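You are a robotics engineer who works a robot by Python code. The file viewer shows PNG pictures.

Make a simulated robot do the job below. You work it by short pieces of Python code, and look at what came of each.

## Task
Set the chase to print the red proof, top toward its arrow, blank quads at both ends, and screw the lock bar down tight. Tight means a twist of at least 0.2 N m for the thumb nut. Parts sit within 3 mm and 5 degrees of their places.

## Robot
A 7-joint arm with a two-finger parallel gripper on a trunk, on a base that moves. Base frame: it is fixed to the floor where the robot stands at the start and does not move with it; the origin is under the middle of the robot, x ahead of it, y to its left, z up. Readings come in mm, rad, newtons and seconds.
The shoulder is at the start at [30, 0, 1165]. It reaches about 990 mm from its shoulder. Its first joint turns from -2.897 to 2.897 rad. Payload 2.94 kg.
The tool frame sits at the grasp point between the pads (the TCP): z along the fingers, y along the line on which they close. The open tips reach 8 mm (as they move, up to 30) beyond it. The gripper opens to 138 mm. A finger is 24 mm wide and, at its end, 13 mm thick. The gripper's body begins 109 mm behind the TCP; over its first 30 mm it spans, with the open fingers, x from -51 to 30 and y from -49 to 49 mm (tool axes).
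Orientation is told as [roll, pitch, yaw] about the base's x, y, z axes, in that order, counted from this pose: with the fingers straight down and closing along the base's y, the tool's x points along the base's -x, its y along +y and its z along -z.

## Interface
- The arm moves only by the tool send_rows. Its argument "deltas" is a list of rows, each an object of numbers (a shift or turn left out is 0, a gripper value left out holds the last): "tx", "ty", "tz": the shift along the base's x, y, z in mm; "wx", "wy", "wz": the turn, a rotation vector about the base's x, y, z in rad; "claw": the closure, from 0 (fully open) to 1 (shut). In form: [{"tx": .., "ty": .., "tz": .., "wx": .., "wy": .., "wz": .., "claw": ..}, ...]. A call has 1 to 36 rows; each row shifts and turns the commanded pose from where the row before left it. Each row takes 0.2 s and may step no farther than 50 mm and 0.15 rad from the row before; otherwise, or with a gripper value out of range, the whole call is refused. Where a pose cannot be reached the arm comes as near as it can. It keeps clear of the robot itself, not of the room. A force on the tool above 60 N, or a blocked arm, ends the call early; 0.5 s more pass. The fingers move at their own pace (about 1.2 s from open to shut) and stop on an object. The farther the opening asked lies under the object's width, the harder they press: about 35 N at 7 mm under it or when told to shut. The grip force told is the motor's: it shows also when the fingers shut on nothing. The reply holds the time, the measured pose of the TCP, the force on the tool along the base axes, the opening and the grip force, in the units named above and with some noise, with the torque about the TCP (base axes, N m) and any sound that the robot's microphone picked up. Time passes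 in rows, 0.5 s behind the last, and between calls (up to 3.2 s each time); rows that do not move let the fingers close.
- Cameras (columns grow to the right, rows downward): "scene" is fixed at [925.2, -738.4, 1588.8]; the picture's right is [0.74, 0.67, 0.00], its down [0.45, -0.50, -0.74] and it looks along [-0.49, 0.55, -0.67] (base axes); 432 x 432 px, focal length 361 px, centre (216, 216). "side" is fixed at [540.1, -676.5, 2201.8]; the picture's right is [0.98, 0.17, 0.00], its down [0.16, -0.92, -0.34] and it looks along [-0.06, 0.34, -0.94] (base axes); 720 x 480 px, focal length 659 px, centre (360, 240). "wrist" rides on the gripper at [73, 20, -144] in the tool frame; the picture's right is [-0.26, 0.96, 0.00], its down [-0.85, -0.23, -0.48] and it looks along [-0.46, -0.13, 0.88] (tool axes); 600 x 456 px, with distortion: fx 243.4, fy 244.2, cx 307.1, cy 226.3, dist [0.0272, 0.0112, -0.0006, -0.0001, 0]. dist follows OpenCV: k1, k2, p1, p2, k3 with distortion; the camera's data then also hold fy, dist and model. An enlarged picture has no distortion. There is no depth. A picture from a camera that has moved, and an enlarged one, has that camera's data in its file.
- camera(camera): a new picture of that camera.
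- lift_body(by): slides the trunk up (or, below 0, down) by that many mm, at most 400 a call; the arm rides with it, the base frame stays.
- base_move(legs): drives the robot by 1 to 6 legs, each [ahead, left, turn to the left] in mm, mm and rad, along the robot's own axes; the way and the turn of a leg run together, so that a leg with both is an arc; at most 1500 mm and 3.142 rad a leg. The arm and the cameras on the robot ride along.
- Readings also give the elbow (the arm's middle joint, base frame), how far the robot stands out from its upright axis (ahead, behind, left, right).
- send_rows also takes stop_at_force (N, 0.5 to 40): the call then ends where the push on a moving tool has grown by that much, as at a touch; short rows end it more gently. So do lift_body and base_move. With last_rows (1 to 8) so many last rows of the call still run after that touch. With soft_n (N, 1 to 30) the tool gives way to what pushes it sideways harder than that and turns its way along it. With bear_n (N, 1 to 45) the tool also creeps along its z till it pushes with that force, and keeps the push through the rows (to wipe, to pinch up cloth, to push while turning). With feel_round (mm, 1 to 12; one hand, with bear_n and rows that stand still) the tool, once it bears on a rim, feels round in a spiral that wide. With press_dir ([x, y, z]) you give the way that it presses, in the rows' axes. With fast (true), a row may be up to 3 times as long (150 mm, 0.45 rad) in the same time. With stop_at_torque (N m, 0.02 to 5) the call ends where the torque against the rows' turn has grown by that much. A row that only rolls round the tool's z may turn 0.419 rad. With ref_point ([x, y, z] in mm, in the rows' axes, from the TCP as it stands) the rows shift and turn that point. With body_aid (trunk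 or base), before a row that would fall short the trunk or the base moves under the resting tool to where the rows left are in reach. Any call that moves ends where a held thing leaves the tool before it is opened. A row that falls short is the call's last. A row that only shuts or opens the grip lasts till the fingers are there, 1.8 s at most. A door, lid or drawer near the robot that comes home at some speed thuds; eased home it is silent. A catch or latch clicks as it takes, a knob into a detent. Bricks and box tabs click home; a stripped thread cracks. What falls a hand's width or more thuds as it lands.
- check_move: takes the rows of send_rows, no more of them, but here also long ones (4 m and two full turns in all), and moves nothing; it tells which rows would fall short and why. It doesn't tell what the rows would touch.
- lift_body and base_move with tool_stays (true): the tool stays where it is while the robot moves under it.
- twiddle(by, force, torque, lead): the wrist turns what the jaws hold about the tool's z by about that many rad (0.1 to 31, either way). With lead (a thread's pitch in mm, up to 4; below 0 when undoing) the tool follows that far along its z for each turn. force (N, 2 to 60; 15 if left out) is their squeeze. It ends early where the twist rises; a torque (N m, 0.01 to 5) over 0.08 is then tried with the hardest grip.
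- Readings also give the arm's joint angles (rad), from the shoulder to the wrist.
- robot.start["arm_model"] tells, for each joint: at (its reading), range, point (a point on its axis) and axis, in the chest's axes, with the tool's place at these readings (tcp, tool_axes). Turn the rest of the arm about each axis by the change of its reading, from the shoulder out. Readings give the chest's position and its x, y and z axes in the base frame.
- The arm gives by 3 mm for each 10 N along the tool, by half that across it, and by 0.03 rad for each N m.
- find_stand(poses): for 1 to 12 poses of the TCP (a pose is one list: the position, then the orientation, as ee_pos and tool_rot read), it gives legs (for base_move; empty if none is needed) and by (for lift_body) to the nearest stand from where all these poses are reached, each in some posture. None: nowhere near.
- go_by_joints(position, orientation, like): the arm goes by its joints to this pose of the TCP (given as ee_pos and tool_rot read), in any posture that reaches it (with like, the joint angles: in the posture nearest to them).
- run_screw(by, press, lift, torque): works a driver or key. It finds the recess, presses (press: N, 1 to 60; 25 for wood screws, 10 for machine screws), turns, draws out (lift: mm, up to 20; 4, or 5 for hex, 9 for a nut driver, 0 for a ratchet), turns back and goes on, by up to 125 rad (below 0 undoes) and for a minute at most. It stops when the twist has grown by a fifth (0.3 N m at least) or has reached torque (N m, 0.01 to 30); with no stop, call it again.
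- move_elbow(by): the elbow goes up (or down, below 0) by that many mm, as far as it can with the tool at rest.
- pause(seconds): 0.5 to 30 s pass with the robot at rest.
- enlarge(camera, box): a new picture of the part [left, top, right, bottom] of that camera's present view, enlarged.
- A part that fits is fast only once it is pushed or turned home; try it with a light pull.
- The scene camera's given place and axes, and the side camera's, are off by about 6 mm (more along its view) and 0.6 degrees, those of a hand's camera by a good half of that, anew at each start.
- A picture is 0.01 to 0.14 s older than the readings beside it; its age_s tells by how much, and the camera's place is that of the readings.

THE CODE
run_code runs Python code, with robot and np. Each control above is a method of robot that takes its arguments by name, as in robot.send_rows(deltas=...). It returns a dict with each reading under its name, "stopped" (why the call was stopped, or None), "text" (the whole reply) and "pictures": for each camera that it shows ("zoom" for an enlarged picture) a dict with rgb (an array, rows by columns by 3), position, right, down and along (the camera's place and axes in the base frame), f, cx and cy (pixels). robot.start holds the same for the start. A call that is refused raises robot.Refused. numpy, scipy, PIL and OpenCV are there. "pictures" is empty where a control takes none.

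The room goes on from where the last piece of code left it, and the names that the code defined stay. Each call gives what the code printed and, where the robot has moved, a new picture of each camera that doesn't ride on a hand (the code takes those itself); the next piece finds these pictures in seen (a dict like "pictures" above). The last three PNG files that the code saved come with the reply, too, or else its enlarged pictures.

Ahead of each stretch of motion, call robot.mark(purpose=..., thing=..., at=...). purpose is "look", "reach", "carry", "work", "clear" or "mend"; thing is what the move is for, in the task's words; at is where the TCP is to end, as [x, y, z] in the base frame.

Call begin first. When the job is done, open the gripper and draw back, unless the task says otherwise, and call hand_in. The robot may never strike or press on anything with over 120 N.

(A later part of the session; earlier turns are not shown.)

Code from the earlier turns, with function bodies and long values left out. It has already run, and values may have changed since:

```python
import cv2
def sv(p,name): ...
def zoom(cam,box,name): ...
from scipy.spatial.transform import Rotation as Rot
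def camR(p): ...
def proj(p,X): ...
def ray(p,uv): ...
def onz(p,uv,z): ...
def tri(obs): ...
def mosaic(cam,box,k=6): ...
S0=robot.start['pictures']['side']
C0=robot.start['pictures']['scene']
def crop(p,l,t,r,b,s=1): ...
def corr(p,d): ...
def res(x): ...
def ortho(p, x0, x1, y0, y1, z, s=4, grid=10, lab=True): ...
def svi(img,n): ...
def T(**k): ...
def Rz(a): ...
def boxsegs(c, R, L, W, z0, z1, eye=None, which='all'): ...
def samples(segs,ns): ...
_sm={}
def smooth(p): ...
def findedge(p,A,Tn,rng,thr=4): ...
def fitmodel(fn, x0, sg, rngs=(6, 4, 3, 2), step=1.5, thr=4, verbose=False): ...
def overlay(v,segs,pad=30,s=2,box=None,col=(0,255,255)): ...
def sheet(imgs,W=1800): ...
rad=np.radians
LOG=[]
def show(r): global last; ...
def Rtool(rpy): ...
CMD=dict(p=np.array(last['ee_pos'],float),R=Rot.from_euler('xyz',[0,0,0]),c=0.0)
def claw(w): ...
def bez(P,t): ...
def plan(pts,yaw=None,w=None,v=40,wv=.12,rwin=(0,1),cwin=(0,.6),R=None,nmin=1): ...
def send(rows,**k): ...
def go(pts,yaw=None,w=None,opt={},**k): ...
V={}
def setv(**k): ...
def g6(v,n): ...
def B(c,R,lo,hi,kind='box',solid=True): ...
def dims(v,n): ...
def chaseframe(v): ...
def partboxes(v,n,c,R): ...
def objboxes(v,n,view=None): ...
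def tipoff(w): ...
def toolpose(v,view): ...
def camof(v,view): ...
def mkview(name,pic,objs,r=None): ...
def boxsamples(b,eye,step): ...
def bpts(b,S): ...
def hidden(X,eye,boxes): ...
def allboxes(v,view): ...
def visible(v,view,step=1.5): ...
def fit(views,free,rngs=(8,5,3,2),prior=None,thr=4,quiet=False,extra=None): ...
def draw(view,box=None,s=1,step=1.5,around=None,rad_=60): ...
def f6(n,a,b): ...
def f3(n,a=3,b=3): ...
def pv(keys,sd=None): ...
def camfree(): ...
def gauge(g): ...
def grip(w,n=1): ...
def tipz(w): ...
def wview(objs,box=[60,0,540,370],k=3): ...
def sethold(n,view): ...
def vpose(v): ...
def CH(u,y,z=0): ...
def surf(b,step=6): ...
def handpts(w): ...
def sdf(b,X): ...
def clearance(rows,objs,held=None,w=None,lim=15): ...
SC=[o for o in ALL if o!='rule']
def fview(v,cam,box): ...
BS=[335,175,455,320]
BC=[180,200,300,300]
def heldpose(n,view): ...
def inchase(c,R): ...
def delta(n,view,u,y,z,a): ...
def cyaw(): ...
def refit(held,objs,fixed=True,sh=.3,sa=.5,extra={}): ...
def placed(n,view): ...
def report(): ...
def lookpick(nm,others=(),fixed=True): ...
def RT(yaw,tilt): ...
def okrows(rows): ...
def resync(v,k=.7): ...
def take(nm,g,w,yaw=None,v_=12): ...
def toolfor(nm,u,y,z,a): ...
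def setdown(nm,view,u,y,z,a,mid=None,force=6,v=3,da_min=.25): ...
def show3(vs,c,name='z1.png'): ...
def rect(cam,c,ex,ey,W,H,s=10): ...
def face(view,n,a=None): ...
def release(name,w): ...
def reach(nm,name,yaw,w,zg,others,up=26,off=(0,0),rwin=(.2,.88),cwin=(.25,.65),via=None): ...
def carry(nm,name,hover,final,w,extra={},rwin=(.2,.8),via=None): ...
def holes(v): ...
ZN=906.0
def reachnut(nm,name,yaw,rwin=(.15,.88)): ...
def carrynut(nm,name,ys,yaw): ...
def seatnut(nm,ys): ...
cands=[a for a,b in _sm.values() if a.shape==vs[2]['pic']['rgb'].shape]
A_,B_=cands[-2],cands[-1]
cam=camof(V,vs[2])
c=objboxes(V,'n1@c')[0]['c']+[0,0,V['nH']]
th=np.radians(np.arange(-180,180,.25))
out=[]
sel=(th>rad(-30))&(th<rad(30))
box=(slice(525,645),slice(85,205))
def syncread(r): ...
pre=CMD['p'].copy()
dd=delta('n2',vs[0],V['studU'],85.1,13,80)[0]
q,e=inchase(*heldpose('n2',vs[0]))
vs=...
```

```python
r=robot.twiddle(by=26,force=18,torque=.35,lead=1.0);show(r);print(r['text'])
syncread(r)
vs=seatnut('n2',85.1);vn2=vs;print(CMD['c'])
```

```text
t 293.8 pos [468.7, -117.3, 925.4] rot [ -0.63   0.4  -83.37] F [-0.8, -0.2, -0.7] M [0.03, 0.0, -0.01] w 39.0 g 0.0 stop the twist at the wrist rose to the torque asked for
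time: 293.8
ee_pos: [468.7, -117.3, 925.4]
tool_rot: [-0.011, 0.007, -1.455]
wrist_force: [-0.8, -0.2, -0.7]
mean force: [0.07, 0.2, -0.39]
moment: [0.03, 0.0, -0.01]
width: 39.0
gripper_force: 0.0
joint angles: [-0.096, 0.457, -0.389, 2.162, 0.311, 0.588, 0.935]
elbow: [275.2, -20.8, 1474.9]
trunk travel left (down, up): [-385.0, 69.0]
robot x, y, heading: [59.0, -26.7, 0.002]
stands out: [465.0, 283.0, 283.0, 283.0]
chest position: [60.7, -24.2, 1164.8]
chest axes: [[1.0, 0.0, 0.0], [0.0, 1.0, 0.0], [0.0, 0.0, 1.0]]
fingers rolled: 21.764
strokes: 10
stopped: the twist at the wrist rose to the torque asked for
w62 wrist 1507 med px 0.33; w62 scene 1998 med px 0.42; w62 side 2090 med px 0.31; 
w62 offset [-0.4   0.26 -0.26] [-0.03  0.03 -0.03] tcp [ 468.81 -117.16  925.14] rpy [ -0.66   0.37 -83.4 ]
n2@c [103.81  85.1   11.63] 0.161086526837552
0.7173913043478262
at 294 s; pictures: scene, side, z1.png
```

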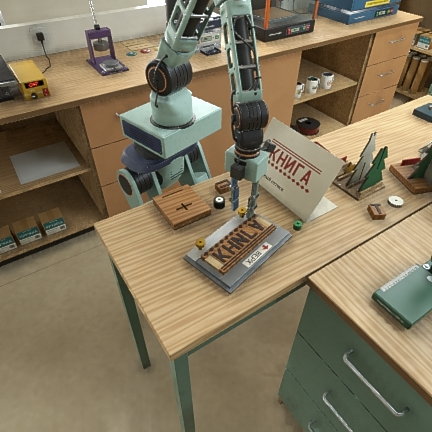

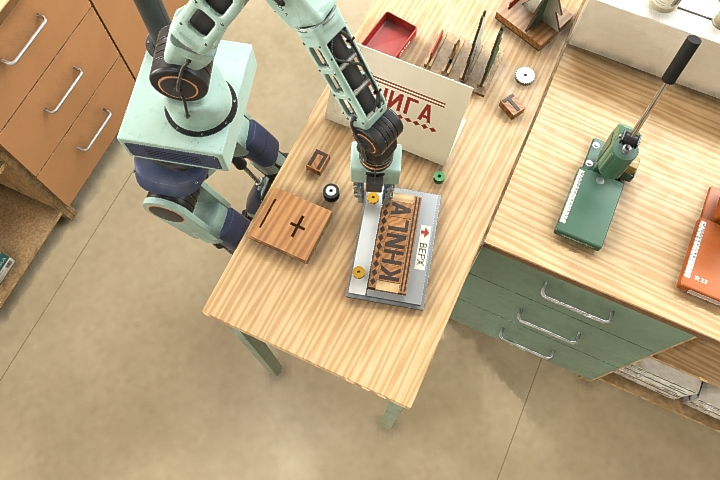

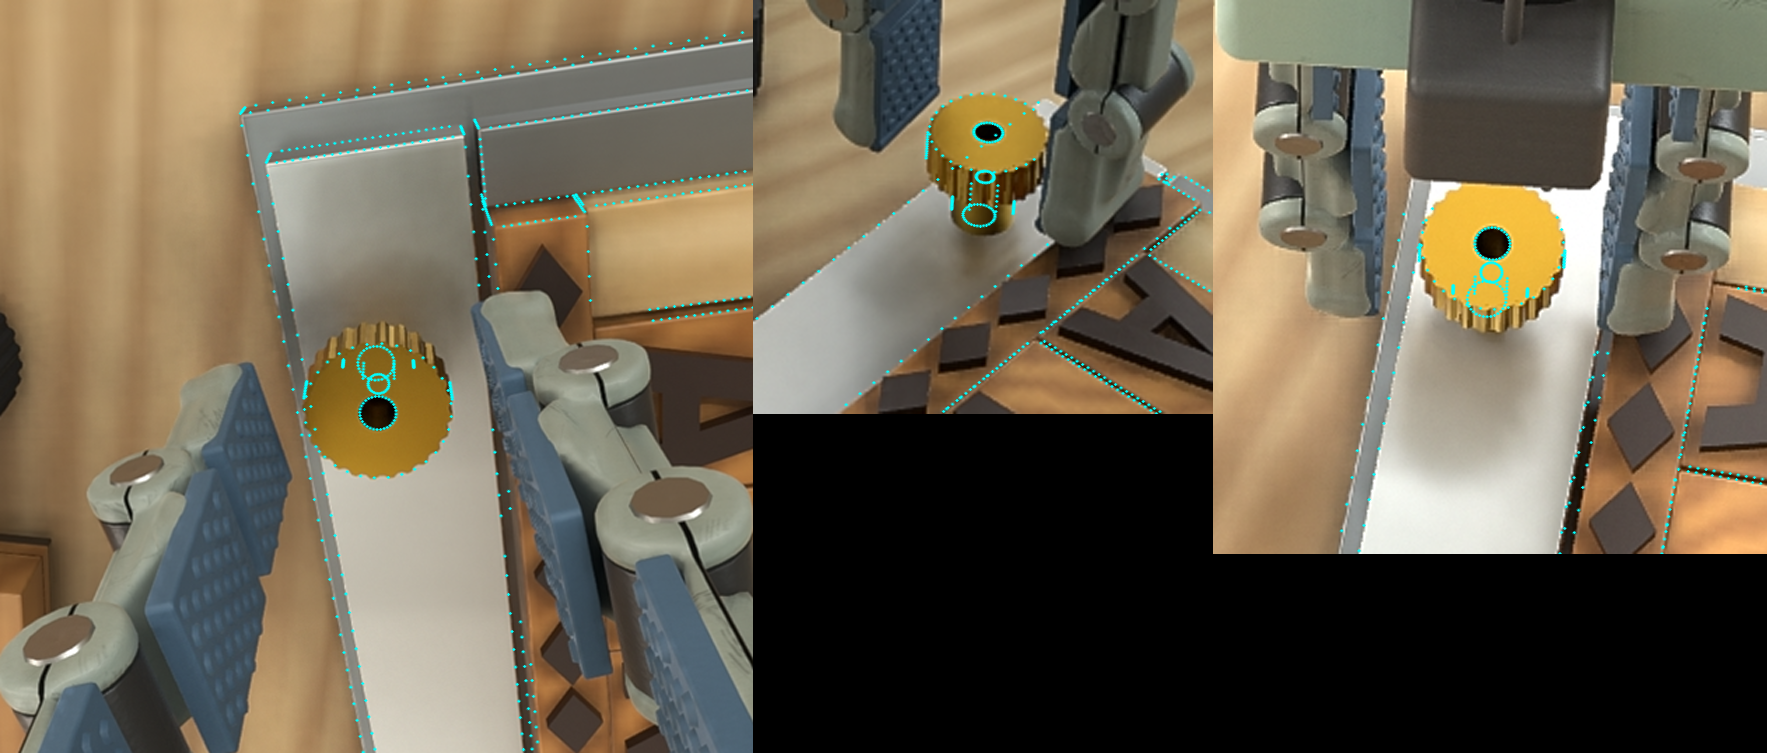

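```python
CMD['p']=toolpose(V,vs[0])[0];p=CMD['p'];end=[385,-190,1080]
rows=plan([p+[0,0,55],p+[-10,-10,110],end],w=138,cwin=(.3,1),v=26)
clearance(rows,SC);assert okrows(rows);print([round(q['claw'],2) for q in rows])
robot.mark(purpose='clear',thing='chase',at=end)
r=send(rows)
v=wview(SC);n=v['name']+'.';vs=[v,fview(v,'scene',BC),fview(v,'side',BS)]
f={**f3('ch',1,.5)}
for o in SC:
    if '@c' in o:f.update(f3(o,1,.5));f[o+'.z']=.3
sd=fit(vs[1:],f,rngs=(3,2));pv(f3('ch'),sd);report()
c,R=chaseframe(V)
top=rect(camof(V,vs[2]),CH(42,0,24),-R[:,1],R[:,0],290,190,4)
svi(np.vstack([top,top[190:560,::-1]]),'z1.png');sv(vs[1]['pic'],'z2.png')
```

```text
clearance (11 rows): {('hand', 'q2@c'): (11.3, 0), ('hand', 'A@c'): (8.6, 0), ('hand', 'dia@c'): (3.9, 0), ('hand', 'n2@c'): (5.0, 0)}
[0.72, 0.72, 0.72, 0.65, 0.56, 0.47, 0.37, 0.28, 0.19, 0.09, 0.0]
t 296.5 pos [384.7, -190.4, 1081.1] rot [ -0.57   0.17 -83.37] F [-0.6, -0.6, 0.4] M [-0.02, -0.01, 0.0] w 138.0 g 0.0 stop None
   cmd [ 385. -190. 1080.] [  0.     0.   -83.37] err [-0.3 -0.4  1.1] q [-0.073, -0.002, -0.585, 2.18, -0.005, 0.974, 0.946]
["joints allow a turn about the tool's z of: [1.92, -3.84]"]
w63 scene 2055 med px 0.35; w63 side 2220 med px 0.23; 
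ch.x 571.89(0.03), ch.y -202.73(0.04), ch.a -0.35(0.02)
  rule@c  u 8.19 y -0.11 z 0.75 a -89.94
  q1@c    u 40.53 y -100.97 z 0.73 a 0.08
  q2@c    u 40.53 y 101.59 z 0.75 a -0.16
  N@c     u 40.40 y -0.64 z 0.71 a 0.02
  H@c     u 40.42 y -36.77 z 0.65 a -0.08
  K@c     u 40.39 y -72.80 z 0.63 a -0.07
  L@c     u 40.34 y 35.88 z 0.74 a 0.03
  A@c     u 40.37 y 72.51 z 0.67 a 0.17
  dia@c   u 72.27 y 1.20 z 0.61 a -89.99
  bar@c   u 100.77 y -0.36 z 0.68 a -89.99
  n1@c    u 103.83 y -85.00 z 11.61 a 0.35
  n2@c    u 103.77 y 85.15 z 11.63 a 0.35
at 296 s; pictures: scene, side, z1.png, z2.png
```

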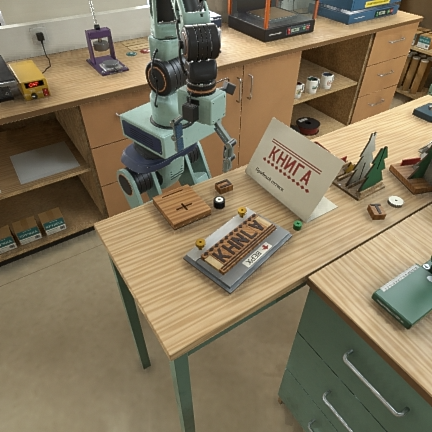

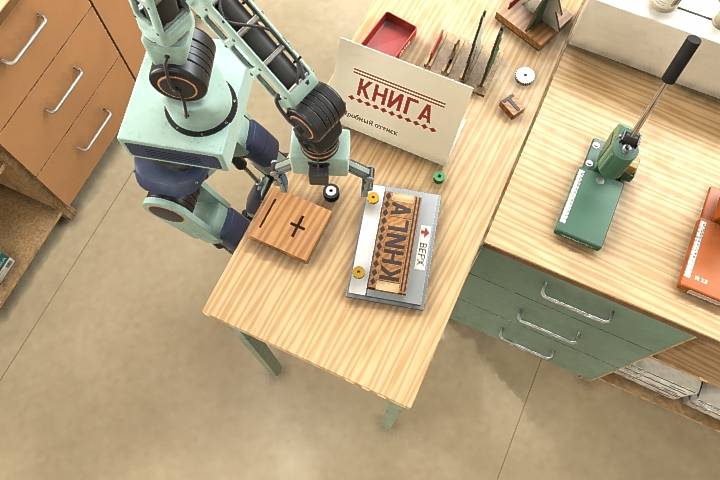

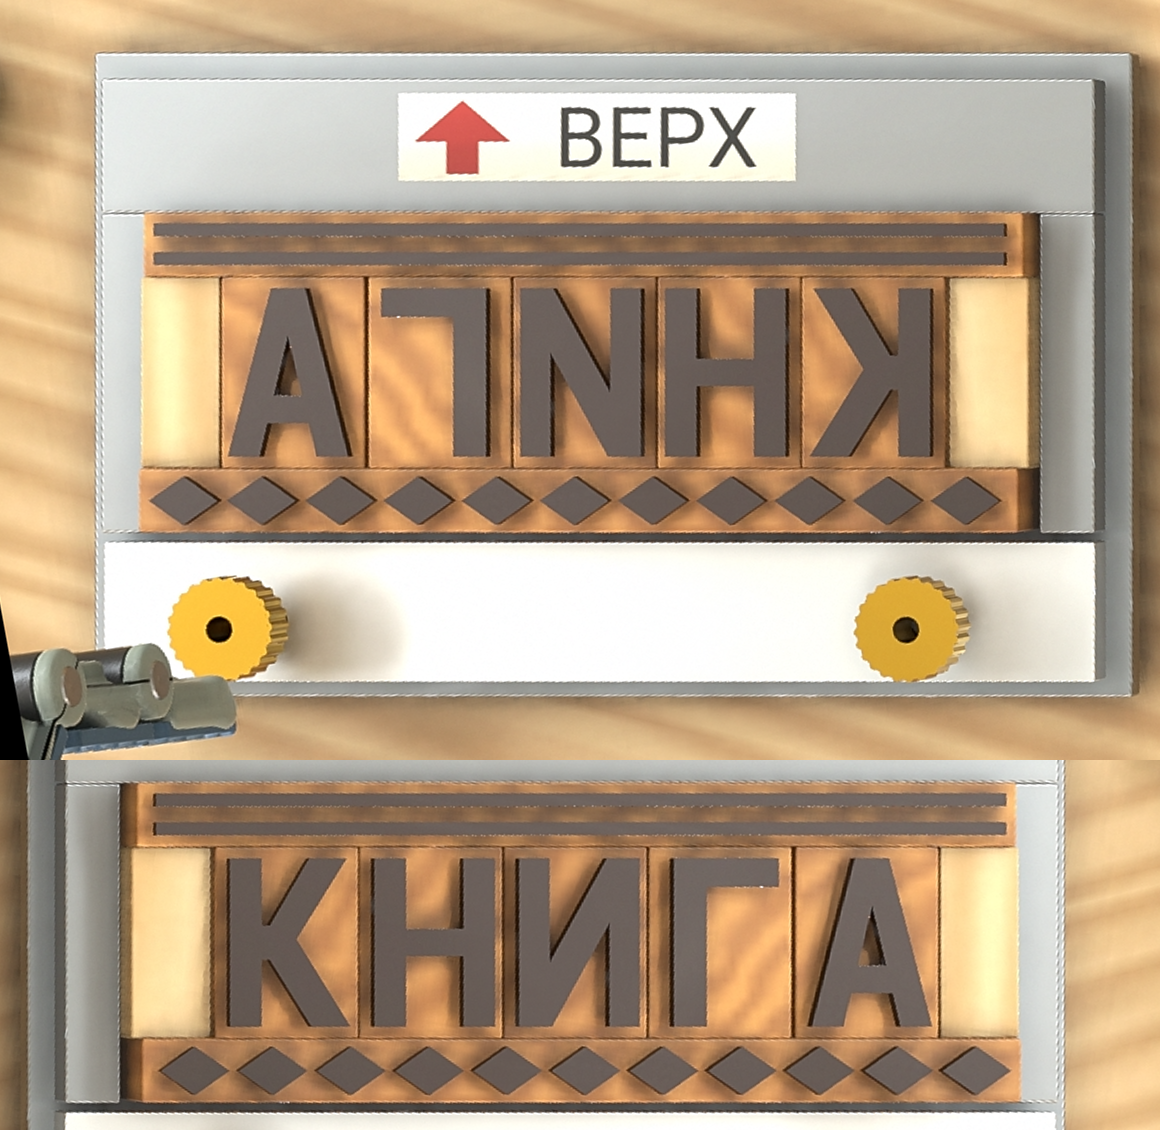

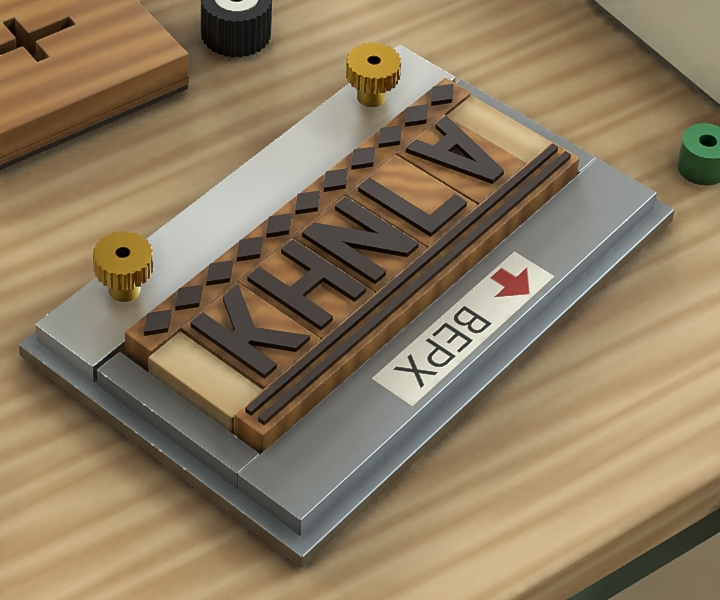

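```python
E=mosaic('side',[196,0,560,420],k=3)
d=np.abs(cv2.GaussianBlur(seen['side']['rgb'].astype(np.float32),(0,0),1)-cv2.GaussianBlur(S0['rgb'].astype(np.float32),(0,0),1))
d2=np.abs(cv2.GaussianBlur(seen['scene']['rgb'].astype(np.float32),(0,0),1)-cv2.GaussianBlur(C0['rgb'].astype(np.float32),(0,0),1))
svi(sheet([(a*4).clip(0,255).astype(np.uint8) for a in(d,d2)]),'z1.png');sv(E,'z2.png')
print([l for q in LOG for l in q['text'].split('\n') if any(w in l.lower() for w in('sound','thud','crack','click','heard'))])
```

```text
[]
at 296 s; pictures: z1.png, z2.png
```

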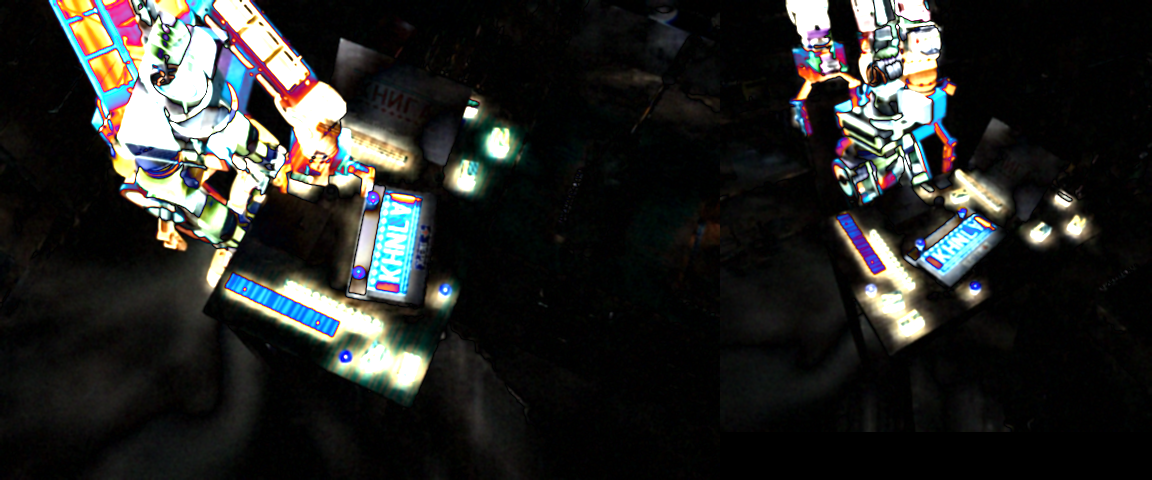

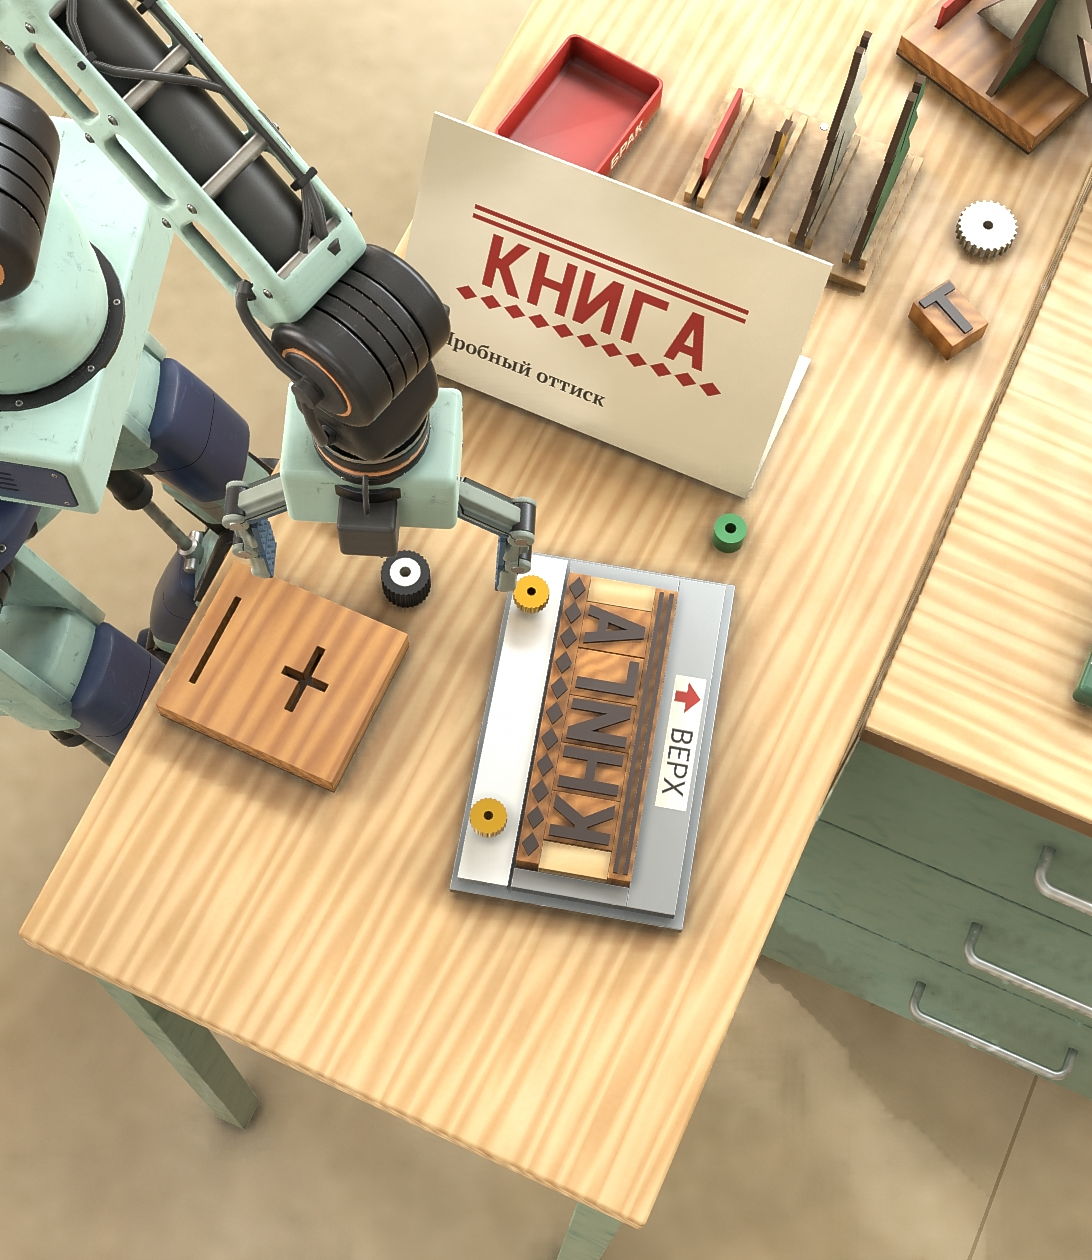

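Request:
hand_in()

```text
Handed in.
```

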